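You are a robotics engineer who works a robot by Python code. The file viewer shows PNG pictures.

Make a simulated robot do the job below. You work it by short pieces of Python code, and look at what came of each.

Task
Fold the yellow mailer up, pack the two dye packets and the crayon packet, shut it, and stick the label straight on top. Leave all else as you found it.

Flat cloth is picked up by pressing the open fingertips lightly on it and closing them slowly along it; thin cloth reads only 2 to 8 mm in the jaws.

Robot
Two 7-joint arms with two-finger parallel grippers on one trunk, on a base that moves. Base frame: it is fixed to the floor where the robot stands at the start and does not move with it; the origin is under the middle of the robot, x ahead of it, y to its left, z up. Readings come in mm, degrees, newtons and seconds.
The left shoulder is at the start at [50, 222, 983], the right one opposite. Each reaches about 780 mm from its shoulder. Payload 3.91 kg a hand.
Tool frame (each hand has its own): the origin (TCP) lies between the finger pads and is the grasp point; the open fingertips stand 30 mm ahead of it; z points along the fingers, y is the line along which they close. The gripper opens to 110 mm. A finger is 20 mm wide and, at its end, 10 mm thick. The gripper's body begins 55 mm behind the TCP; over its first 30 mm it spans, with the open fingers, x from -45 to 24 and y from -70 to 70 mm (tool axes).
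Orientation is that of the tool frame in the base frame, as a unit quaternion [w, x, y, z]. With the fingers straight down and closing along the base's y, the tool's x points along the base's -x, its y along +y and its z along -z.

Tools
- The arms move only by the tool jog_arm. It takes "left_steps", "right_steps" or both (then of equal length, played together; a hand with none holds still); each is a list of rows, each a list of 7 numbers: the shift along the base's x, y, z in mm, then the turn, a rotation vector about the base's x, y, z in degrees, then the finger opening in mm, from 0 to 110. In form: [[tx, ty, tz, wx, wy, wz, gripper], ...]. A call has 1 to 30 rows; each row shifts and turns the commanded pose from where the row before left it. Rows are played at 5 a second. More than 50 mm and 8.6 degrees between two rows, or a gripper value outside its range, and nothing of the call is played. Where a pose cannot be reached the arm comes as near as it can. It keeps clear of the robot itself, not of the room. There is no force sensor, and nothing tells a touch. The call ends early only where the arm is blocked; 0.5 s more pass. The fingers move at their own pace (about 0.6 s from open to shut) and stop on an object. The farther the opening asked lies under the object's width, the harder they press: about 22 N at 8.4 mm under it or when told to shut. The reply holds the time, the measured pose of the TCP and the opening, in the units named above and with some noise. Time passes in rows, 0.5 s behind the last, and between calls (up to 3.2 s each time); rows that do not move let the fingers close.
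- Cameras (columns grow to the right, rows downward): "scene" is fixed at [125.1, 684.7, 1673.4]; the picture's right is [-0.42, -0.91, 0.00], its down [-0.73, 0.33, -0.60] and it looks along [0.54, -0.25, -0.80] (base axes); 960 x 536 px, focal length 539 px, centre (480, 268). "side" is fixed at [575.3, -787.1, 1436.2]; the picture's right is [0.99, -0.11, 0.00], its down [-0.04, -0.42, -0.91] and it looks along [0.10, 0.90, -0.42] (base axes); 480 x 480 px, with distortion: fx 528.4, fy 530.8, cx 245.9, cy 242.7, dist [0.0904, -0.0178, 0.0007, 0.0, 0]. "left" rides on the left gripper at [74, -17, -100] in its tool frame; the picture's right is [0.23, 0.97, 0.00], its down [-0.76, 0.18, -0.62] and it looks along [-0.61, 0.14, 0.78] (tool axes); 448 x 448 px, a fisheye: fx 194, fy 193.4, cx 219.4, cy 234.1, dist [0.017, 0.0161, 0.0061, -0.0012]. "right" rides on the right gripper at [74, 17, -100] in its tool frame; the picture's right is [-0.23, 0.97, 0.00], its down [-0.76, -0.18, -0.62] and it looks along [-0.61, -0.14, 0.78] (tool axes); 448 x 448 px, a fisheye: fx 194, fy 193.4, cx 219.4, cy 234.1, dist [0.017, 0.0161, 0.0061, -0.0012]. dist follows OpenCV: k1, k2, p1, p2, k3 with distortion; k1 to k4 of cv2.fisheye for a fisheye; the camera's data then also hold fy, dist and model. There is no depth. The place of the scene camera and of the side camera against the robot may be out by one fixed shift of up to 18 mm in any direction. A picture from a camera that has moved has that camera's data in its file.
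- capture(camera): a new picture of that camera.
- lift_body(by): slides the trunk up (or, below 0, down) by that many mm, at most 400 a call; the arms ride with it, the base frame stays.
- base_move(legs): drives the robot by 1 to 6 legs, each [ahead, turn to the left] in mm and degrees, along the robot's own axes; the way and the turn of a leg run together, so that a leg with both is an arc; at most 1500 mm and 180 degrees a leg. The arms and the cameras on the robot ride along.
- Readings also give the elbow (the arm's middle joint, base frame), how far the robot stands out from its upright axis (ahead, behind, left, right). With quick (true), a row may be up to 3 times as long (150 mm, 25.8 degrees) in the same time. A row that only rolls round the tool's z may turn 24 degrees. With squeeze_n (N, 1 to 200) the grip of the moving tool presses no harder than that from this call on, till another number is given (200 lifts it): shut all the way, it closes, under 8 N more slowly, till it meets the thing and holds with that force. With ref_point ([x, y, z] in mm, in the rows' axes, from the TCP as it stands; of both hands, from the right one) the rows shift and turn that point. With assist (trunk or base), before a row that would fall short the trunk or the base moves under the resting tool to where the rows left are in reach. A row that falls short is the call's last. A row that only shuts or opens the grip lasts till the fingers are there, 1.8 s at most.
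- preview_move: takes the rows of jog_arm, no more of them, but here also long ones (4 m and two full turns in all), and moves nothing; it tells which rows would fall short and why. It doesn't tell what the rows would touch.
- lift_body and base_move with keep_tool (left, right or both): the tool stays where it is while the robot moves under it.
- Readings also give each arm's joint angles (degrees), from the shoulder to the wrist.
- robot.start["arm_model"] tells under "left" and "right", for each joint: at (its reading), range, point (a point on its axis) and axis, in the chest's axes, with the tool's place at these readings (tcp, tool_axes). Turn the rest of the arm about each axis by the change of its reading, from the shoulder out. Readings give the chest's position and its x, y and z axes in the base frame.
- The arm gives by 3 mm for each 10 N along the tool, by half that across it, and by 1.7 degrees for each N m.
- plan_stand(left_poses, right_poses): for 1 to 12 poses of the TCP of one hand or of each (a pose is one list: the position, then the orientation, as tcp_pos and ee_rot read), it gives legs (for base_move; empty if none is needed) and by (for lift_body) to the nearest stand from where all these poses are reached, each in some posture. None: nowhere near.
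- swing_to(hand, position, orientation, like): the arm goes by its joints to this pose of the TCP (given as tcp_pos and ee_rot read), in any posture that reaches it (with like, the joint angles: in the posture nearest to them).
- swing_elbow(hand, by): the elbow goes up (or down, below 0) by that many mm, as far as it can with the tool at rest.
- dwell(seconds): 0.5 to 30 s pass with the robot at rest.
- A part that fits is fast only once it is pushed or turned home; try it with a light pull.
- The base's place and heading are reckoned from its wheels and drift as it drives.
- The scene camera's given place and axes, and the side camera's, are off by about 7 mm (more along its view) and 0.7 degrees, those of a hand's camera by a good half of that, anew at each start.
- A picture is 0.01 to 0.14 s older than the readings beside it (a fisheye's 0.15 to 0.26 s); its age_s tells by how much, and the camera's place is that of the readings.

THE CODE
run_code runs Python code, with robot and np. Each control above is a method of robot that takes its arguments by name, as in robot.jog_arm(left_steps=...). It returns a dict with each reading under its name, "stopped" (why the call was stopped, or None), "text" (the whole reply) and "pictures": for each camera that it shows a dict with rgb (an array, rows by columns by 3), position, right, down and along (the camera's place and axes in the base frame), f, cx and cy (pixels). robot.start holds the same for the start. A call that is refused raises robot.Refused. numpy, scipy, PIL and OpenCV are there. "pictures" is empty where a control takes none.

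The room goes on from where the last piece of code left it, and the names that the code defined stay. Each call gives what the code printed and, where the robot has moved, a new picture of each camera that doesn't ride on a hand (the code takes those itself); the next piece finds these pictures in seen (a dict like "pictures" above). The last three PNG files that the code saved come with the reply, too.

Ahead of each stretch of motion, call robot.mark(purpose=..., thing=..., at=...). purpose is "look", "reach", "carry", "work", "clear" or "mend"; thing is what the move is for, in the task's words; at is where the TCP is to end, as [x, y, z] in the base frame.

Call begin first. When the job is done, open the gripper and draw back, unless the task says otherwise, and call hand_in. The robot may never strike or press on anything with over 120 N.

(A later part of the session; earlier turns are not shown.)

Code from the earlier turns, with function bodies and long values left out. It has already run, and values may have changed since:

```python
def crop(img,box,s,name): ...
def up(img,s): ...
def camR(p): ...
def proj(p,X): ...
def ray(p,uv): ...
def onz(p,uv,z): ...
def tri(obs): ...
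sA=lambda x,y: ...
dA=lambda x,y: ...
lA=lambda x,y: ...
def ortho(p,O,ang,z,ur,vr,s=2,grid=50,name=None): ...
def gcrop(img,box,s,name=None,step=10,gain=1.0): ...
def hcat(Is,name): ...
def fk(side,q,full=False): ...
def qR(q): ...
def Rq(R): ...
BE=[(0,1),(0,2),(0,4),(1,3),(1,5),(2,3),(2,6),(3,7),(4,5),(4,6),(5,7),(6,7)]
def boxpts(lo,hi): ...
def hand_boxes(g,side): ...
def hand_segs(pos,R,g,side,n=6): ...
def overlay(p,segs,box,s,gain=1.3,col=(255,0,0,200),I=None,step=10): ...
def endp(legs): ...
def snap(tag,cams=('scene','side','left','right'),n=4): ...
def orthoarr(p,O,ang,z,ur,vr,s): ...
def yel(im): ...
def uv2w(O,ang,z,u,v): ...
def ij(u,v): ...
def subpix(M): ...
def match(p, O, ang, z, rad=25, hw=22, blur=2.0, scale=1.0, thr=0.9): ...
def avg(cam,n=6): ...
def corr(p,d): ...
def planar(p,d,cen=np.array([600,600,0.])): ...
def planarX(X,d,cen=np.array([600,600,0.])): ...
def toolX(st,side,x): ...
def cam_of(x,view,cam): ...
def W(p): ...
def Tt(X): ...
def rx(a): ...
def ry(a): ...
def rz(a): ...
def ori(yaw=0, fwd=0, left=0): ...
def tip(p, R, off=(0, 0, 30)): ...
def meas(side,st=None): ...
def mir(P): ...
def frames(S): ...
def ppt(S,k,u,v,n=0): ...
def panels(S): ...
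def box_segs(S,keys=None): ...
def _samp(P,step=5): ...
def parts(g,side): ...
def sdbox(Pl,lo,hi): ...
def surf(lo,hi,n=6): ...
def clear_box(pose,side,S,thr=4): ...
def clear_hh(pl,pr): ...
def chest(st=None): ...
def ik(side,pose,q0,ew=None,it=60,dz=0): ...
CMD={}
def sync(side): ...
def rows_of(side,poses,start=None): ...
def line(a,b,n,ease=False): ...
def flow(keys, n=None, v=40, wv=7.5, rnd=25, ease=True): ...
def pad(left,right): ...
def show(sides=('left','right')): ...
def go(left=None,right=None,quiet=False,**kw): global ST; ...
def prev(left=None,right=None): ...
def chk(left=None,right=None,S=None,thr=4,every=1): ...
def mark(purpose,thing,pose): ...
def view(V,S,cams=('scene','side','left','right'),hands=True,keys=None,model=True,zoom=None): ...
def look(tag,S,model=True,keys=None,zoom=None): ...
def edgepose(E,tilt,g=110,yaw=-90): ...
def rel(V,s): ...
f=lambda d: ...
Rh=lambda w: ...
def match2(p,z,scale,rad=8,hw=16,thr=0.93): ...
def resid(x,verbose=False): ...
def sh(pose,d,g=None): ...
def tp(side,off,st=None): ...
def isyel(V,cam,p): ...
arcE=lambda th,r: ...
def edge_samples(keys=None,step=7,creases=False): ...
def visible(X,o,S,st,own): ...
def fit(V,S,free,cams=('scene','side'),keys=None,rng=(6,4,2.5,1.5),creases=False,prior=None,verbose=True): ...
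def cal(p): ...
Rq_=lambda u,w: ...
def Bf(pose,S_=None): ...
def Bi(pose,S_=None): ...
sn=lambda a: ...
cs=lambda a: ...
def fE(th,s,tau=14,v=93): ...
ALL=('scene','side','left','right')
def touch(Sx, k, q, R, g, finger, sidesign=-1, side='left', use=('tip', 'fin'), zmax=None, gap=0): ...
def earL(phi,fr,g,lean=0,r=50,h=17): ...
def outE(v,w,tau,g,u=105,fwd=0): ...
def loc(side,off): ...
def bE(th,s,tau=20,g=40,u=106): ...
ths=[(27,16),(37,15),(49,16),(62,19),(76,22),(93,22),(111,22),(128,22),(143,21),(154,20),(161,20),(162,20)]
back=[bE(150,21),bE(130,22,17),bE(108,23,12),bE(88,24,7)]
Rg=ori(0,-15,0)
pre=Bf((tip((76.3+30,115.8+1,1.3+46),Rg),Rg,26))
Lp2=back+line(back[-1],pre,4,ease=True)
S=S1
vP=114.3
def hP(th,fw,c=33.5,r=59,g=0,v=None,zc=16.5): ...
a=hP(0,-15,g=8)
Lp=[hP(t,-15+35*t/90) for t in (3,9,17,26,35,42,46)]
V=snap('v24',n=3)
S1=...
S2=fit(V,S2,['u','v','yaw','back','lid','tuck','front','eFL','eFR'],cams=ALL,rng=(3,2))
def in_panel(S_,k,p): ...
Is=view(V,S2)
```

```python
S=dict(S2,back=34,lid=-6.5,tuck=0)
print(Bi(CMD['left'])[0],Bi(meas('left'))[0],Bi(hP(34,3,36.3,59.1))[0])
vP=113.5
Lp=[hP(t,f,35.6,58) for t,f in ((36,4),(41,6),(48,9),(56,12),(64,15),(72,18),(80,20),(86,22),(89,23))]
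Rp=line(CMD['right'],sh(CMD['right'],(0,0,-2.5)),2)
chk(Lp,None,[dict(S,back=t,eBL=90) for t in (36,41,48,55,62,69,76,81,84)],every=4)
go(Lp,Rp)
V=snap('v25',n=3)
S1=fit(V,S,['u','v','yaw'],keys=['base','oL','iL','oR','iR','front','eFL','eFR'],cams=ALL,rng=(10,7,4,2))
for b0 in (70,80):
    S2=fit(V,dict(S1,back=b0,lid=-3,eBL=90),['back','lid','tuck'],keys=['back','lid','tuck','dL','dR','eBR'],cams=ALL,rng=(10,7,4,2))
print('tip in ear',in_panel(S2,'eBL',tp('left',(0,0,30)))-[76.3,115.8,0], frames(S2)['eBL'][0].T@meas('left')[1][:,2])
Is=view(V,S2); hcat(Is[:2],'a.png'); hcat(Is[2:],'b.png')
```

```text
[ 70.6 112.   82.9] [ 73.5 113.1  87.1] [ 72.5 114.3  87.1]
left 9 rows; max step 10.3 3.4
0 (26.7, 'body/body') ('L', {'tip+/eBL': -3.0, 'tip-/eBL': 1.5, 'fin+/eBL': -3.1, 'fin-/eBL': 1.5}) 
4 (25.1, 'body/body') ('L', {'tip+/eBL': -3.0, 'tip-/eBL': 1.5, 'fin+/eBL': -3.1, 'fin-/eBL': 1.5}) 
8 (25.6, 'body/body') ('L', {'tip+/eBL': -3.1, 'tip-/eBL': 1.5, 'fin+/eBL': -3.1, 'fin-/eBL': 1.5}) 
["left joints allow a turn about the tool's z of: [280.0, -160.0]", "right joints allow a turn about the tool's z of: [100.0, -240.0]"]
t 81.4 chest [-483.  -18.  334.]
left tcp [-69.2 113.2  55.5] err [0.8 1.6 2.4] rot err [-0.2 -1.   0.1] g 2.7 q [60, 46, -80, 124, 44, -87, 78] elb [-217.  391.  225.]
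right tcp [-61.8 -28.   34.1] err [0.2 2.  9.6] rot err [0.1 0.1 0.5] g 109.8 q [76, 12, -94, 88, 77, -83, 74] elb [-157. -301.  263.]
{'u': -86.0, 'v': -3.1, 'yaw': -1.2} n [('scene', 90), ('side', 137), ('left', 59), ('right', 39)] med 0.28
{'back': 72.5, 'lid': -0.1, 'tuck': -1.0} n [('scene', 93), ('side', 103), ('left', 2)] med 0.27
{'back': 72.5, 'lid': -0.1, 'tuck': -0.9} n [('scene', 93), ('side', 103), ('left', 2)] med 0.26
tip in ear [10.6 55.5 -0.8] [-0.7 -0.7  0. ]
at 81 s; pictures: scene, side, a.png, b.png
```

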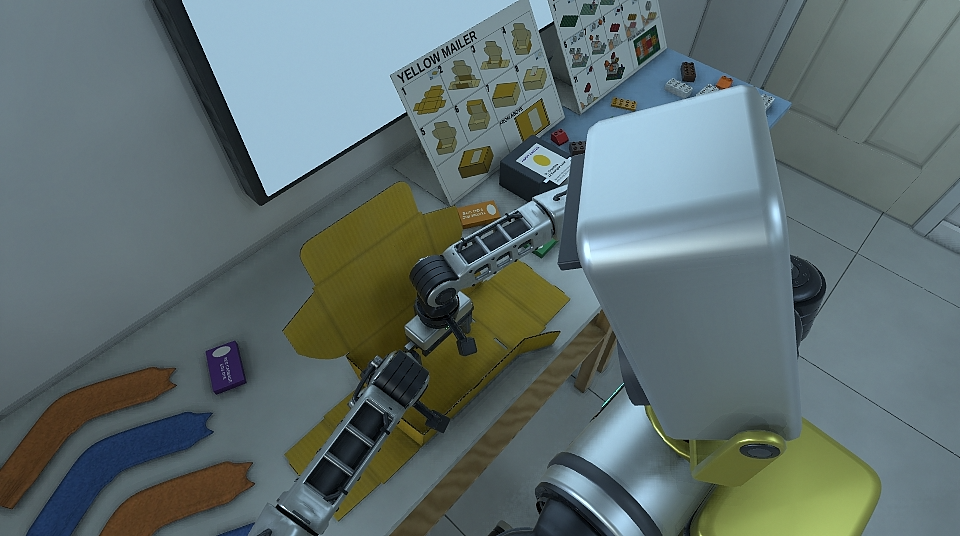

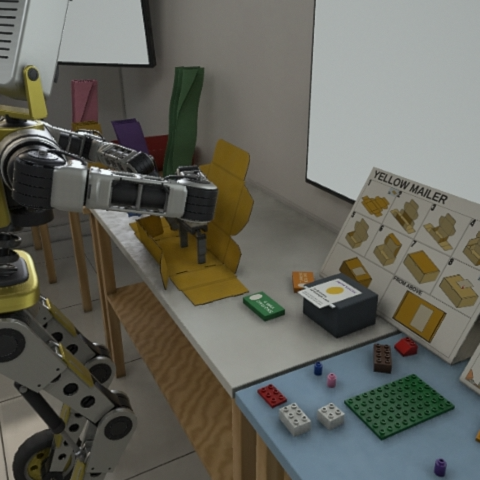

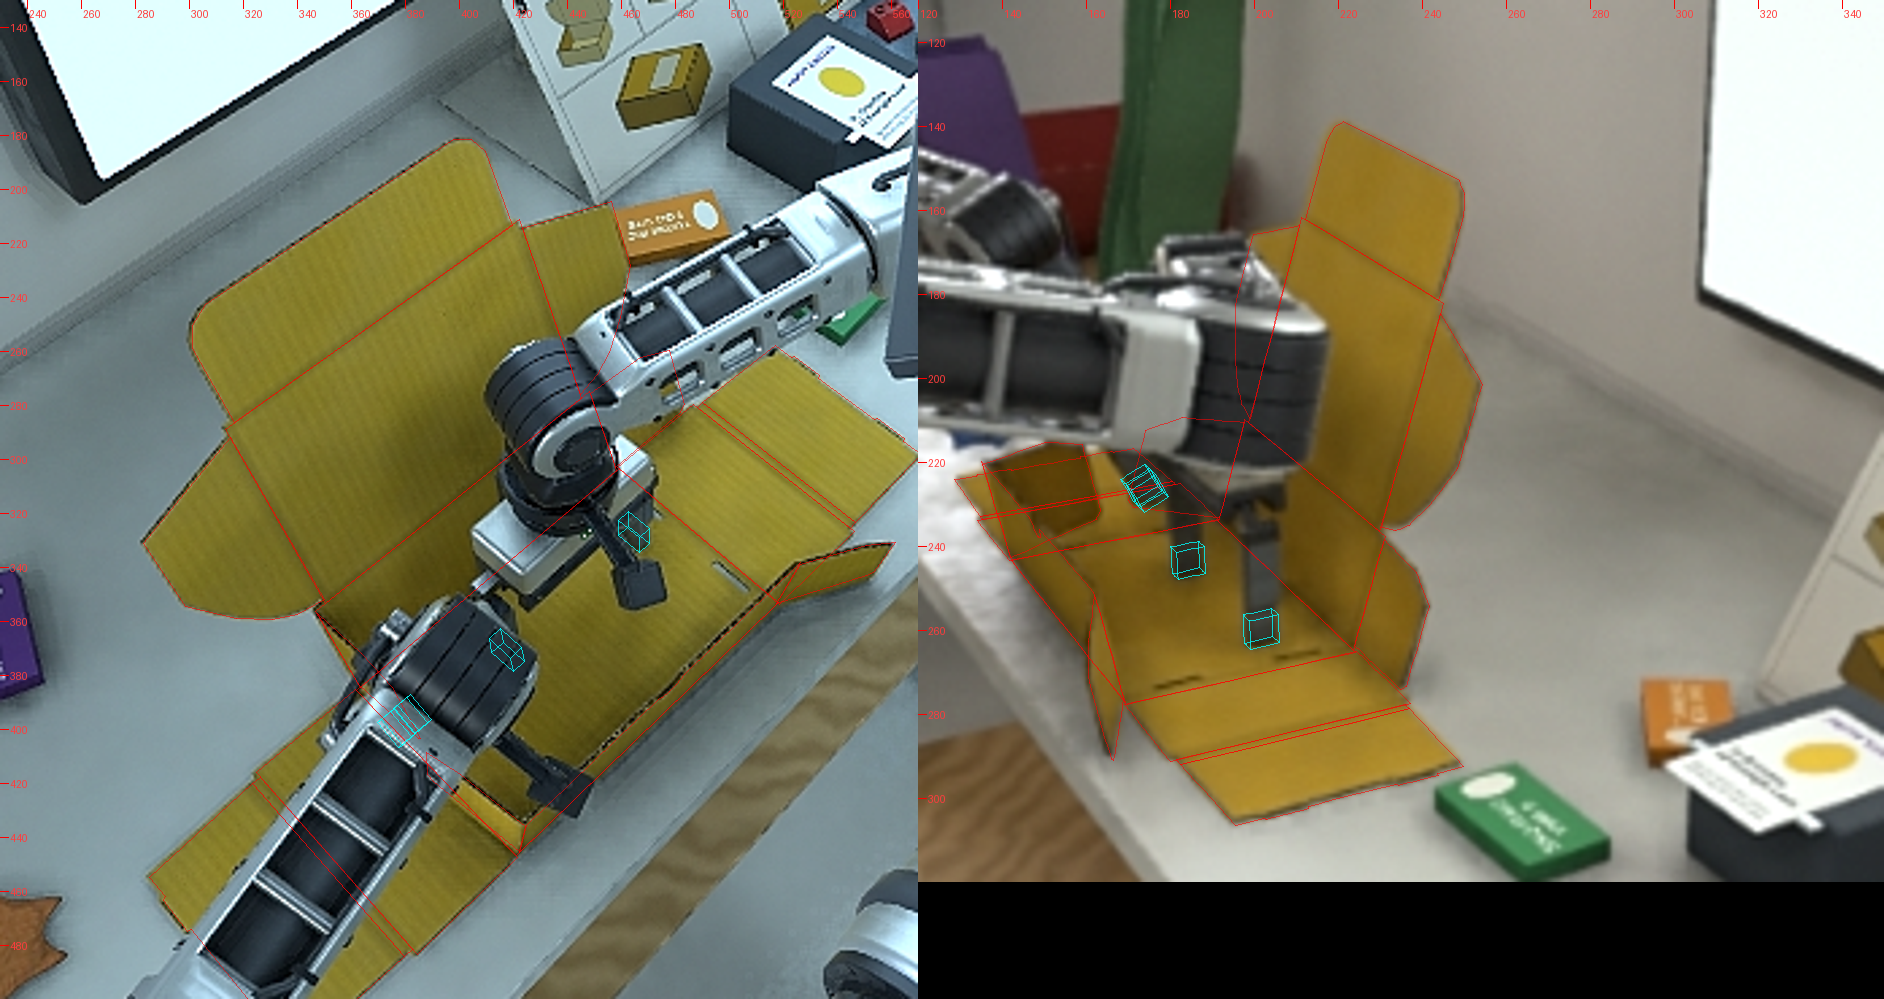

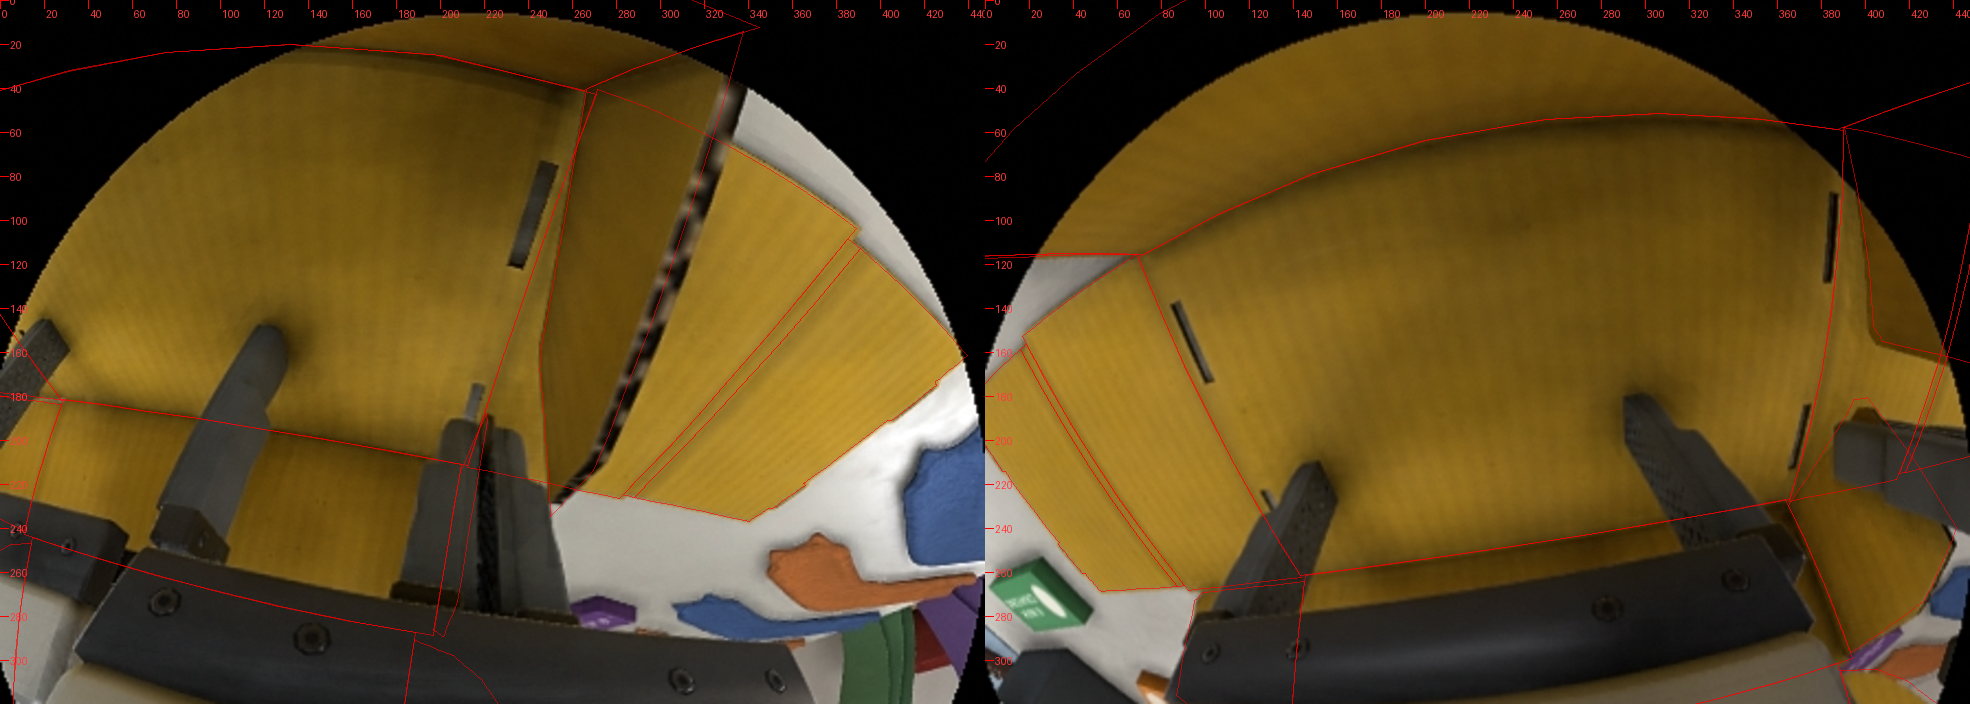

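```python
S=dict(S2)
print(loc('left',(0,0,30)),loc('left',(10,0,30)))
Rl=ori(0,28,0)
def Lhold(u,w,fw=28,v=114.6):
    R=ori(0,fw,0); return Bf((tip((u,v,w),R,(10,0,30)),R,0))
end=Lhold(24,3.0)
Lp=[CMD['left']]+line(CMD['left'],end,5,ease=True)
print(clear_box(end,'left',dict(S,back=86),thr=8),clear_hh(end,CMD['right']))
mark('work','yellow mailer back wall',end)
go(Lp,squeeze_n=11)
V=snap('v26',n=3)
S1=fit(V,S,['u','v','yaw'],keys=['base','oL','iL','oR','iR','front','eFL','eFR'],cams=ALL,rng=(6,4,2))
for b0 in (78,86):
    S2=fit(V,dict(S1,back=b0,lid=-1,eBL=90),['back','lid','tuck'],keys=['back','lid','tuck','dL','dR','eBR'],cams=ALL,rng=(10,7,4,2))
print('tip in ear',in_panel(S2,'eBL',tp('left',(0,0,30)))-[76.3,115.8,0], frames(S2)['eBL'][0].T@meas('left')[1][:,2],loc('left',(10,0,30)))
Is=view(V,S2); hcat(Is[:2],'a.png'); hcat(Is[2:],'b.png')
```

```text
[ 26.5 116.6  28.1] [ 17.4 116.6  24. ]
{'tip+/base': 1.0, 'tip-/base': 1.0, 'cam/front': -2.8, 'tip+/eBL': -2.0, 'tip-/eBL': 0.4, 'fin+/eBL': -2.0, 'fin-/eBL': 0.4, 'fin+/eFL': 1.0, 'body/eFL': -4.0, 'cam/eFL': 1.5, 'tip+/oL': 1.1, 'tip-/oL': 3.6, 'tip+/table': 3.0, 'tip-/table': 3.0} (16.9, 'body/fin+')
["left joints allow a turn about the tool's z of: [290.0, -160.0]"]
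t 82.8 chest [-484.  -17.  332.]
left tcp [-67.4 112.9  41.6] err [-2.7  1.9  7.4] rot err [ 0.1  0.1 -0. ] g 3.0 q [58, 46, -82, 124, 36, -85, 80] elb [-224.  393.  218.]
right tcp [-62.3 -28.5  31.5] err [-0.3  1.5  7. ] rot err [-0.  -0.2 -0.1] g 109.6 q [76, 12, -94, 88, 77, -83, 74] elb [-157. -301.  263.]
{'u': -83.3, 'v': -2.4, 'yaw': -2.1} n [('scene', 90), ('side', 130), ('left', 36), ('right', 37)] med 0.47
{'back': 79.9, 'lid': -0.9, 'tuck': 0.8} n [('scene', 92), ('side', 101), ('left', 3), ('right', 3)] med 0.26
{'back': 79.9, 'lid': -0.9, 'tuck': 0.8} n [('scene', 92), ('side', 101), ('left', 3), ('right', 3)] med 0.26
tip in ear [ 4.7 52.3 -0.3] [-0.8 -0.6 -0. ] [ 21.3 116.5  10.4]
at 83 s; pictures: scene, side, a.png, b.png
```

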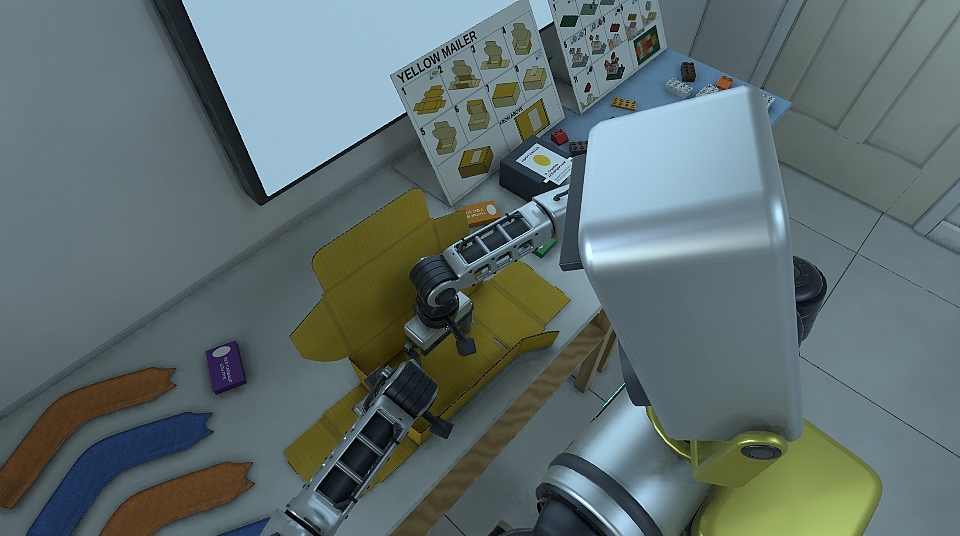

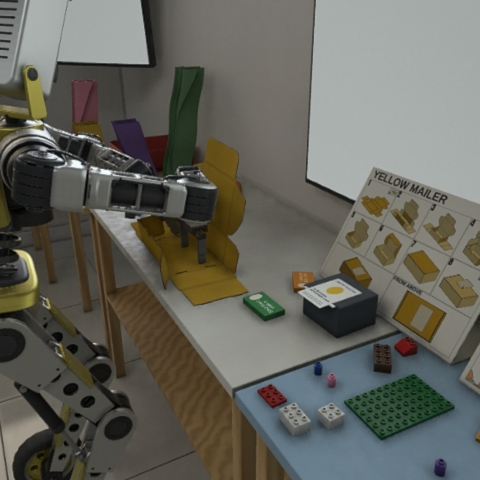

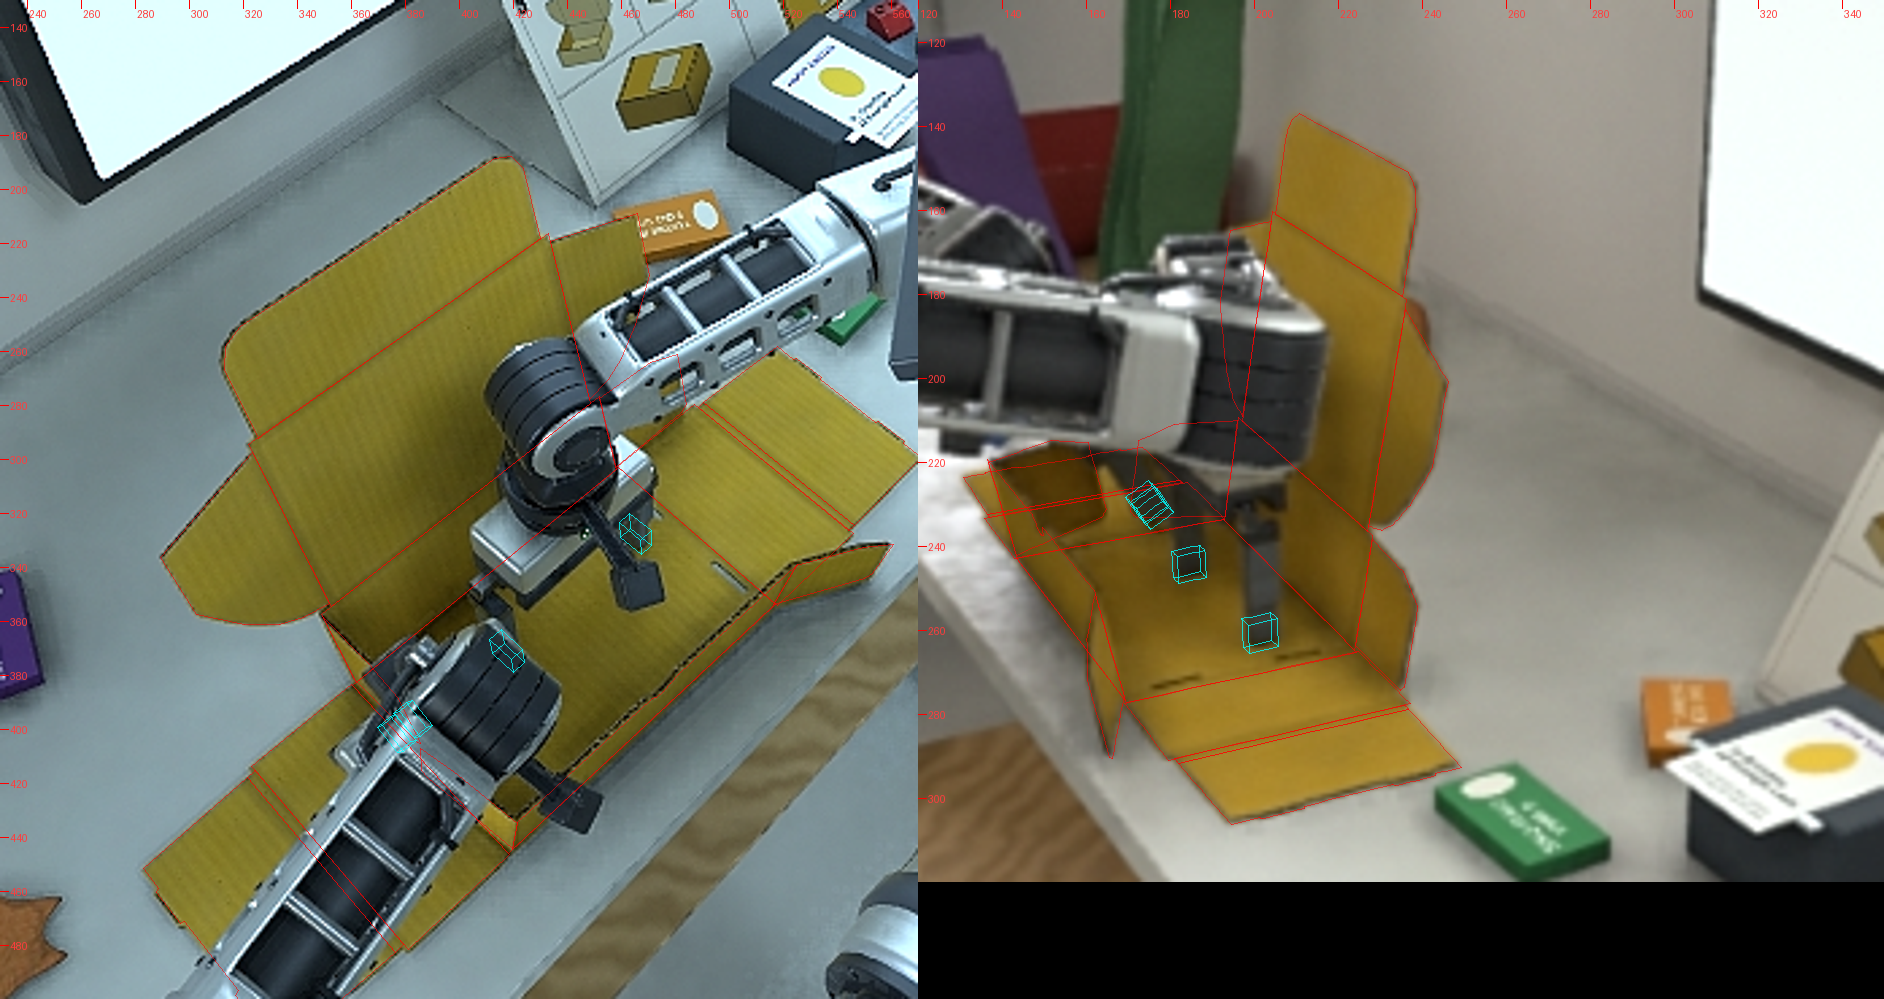

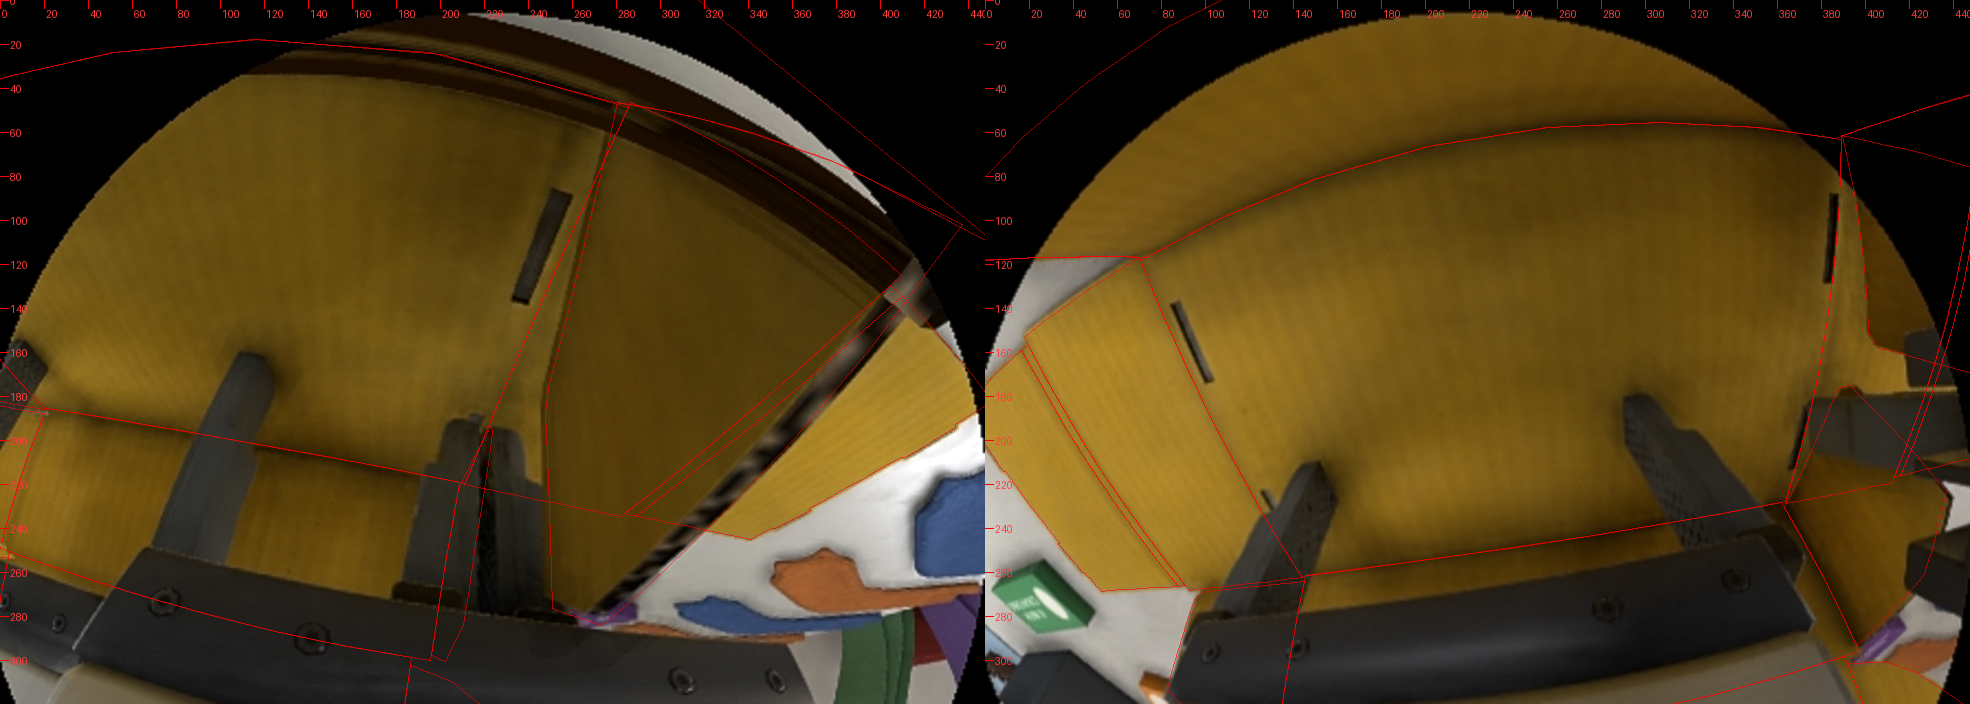

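```python
S=S2
V=snap('v26',n=10); st=V['st']
def hsegs(sd,st,names=None):
    p,R,g=meas(sd,st); out=[]
    for n,(lo,hi) in parts(g,sd).items():
        if names and n not in names: continue
        B=W(boxpts(lo,hi)@R.T+p); out+=[(B[i],B[j]) for i,j in BE]
    return out
hs=hsegs('left',st,['tip+','tip-','body'])
p=cal(V['right']); I=overlay(p,box_segs(S,['base','eBL','eFL','back']),(330,110,448,310),6,gain=2.6); overlay(p,hs,(330,110,448,310),6,I=I,col=(0,255,255,160))
hcat([gcrop(V['right']['rgb'],(330,110,448,310),6,gain=2.6),I],'a.png')
hcat([gcrop(V['side']['rgb'],(125,190,205,260),12,gain=2.2),gcrop(V['scene']['rgb'],(380,380,470,460),10,gain=1.8)],'b.png')
gcrop(V['left']['rgb'],(100,0,448,320),4,'c.png',gain=2.6)
print(clear_box(meas('left'),'left',S,thr=10))
```

```text
{'tip+/base': 8.4, 'tip-/base': 8.5, 'cam/front': 6.8, 'tip+/eBL': 0.8, 'tip-/eBL': 0.4, 'fin+/eBL': 0.8, 'fin-/eBL': 0.6, 'fin+/eFL': -1.9, 'body/eFL': -0.5, 'cam/eFL': 9.7, 'tip+/oL': 8.4, 'tip-/oL': 9.2}
at 83 s; pictures: a.png, b.png, c.png
```

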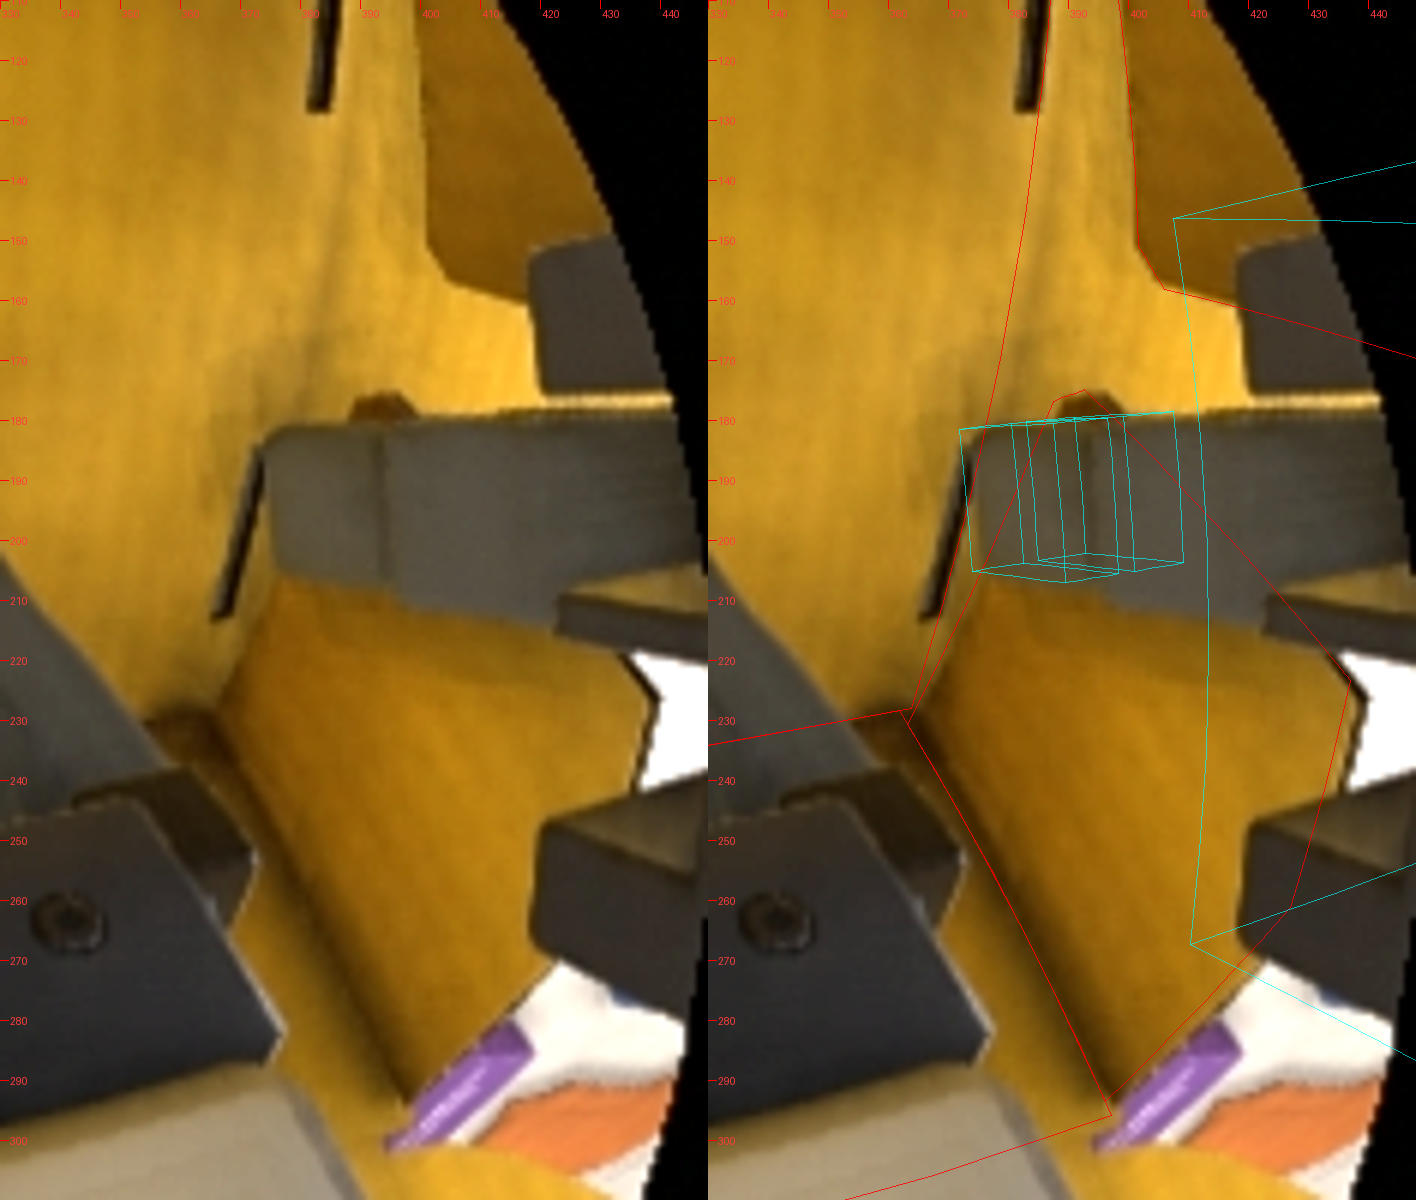

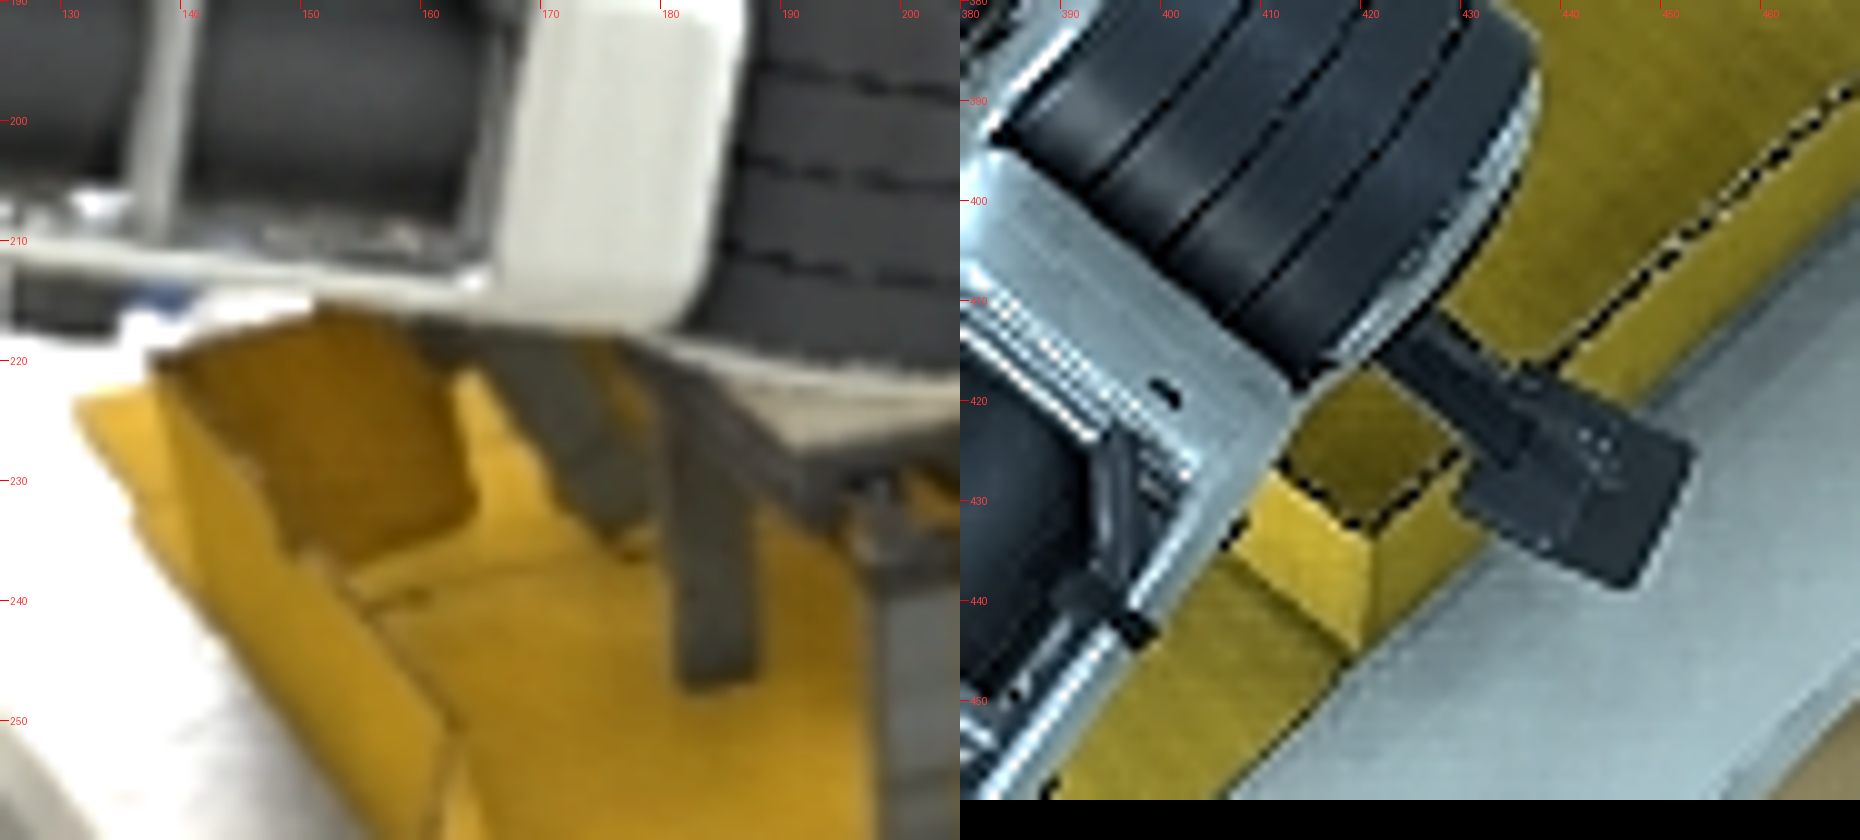

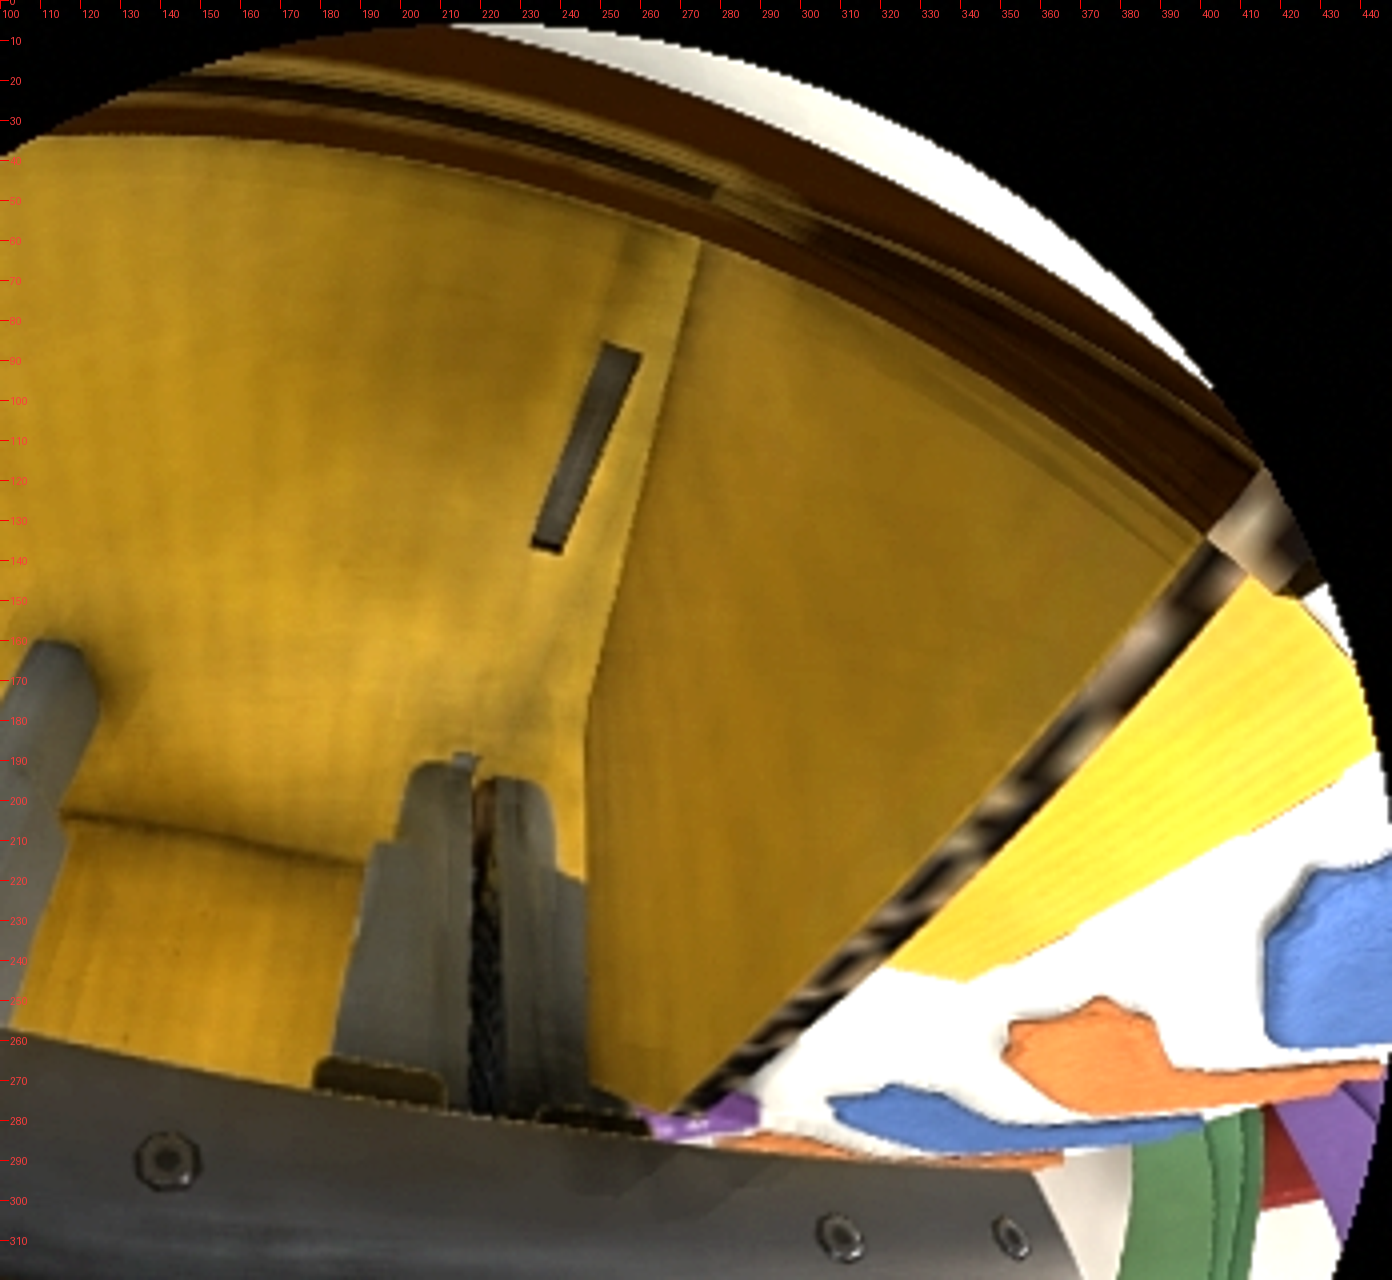

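```python
end=Lhold(22.5,-5.0,27,115.6)
Lp=[CMD['left']]+line(CMD['left'],end,3)
go(Lp,squeeze_n=200)
V=snap('v27',n=3)
S1=fit(V,S,['u','v','yaw','front'],keys=['base','oL','iL','oR','iR','front','eFL','eFR'],cams=ALL,rng=(6,4,2))
for b0 in (82,88):
    S2=fit(V,dict(S1,back=b0,lid=-1,eBL=90),['back','lid','tuck'],keys=['back','lid','tuck','dL','dR','eBR'],cams=ALL,rng=(10,7,4,2))
print('tip in ear',in_panel(S2,'eBL',tp('left',(0,0,30)))-[76.3,115.8,0], frames(S2)['eBL'][0].T@meas('left')[1][:,2],loc('left',(10,0,30)))
Is=view(V,S2); hcat(Is[:2],'a.png'); hcat(Is[2:],'b.png')
```

```text
["left joints allow a turn about the tool's z of: [290.0, -160.0]"]
t 83.8 chest [-486.  -17.  332.]
left tcp [-66.7 112.6  39. ] err [-5.4  0.2 12.7] rot err [ 0.1 -0.4  0.2] g 2.6 q [58, 46, -82, 124, 37, -84, 78] elb [-225.  394.  215.]
right tcp [-62.5 -28.5  31.5] err [-0.4  1.5  7. ] rot err [ 0.2 -0.4 -0.1] g 109.6 q [76, 12, -94, 87, 77, -83, 74] elb [-157. -301.  263.]
{'u': -83.8, 'v': -1.1, 'yaw': -2.1, 'front': 81.8} n [('scene', 94), ('side', 129), ('left', 39), ('right', 36)] med 0.28
{'back': 80.0, 'lid': 0.6, 'tuck': 0.2} n [('scene', 93), ('side', 97), ('left', 3), ('right', 1)] med 0.25
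{'back': 80.0, 'lid': 0.4, 'tuck': 0.5} n [('scene', 93), ('side', 97), ('left', 3), ('right', 1)] med 0.25
tip in ear [ 2.3 50.8  1.4] [-0.8 -0.6 -0. ] [ 17.3 115.6   7.8]
at 84 s; pictures: scene, side, a.png, b.png
```

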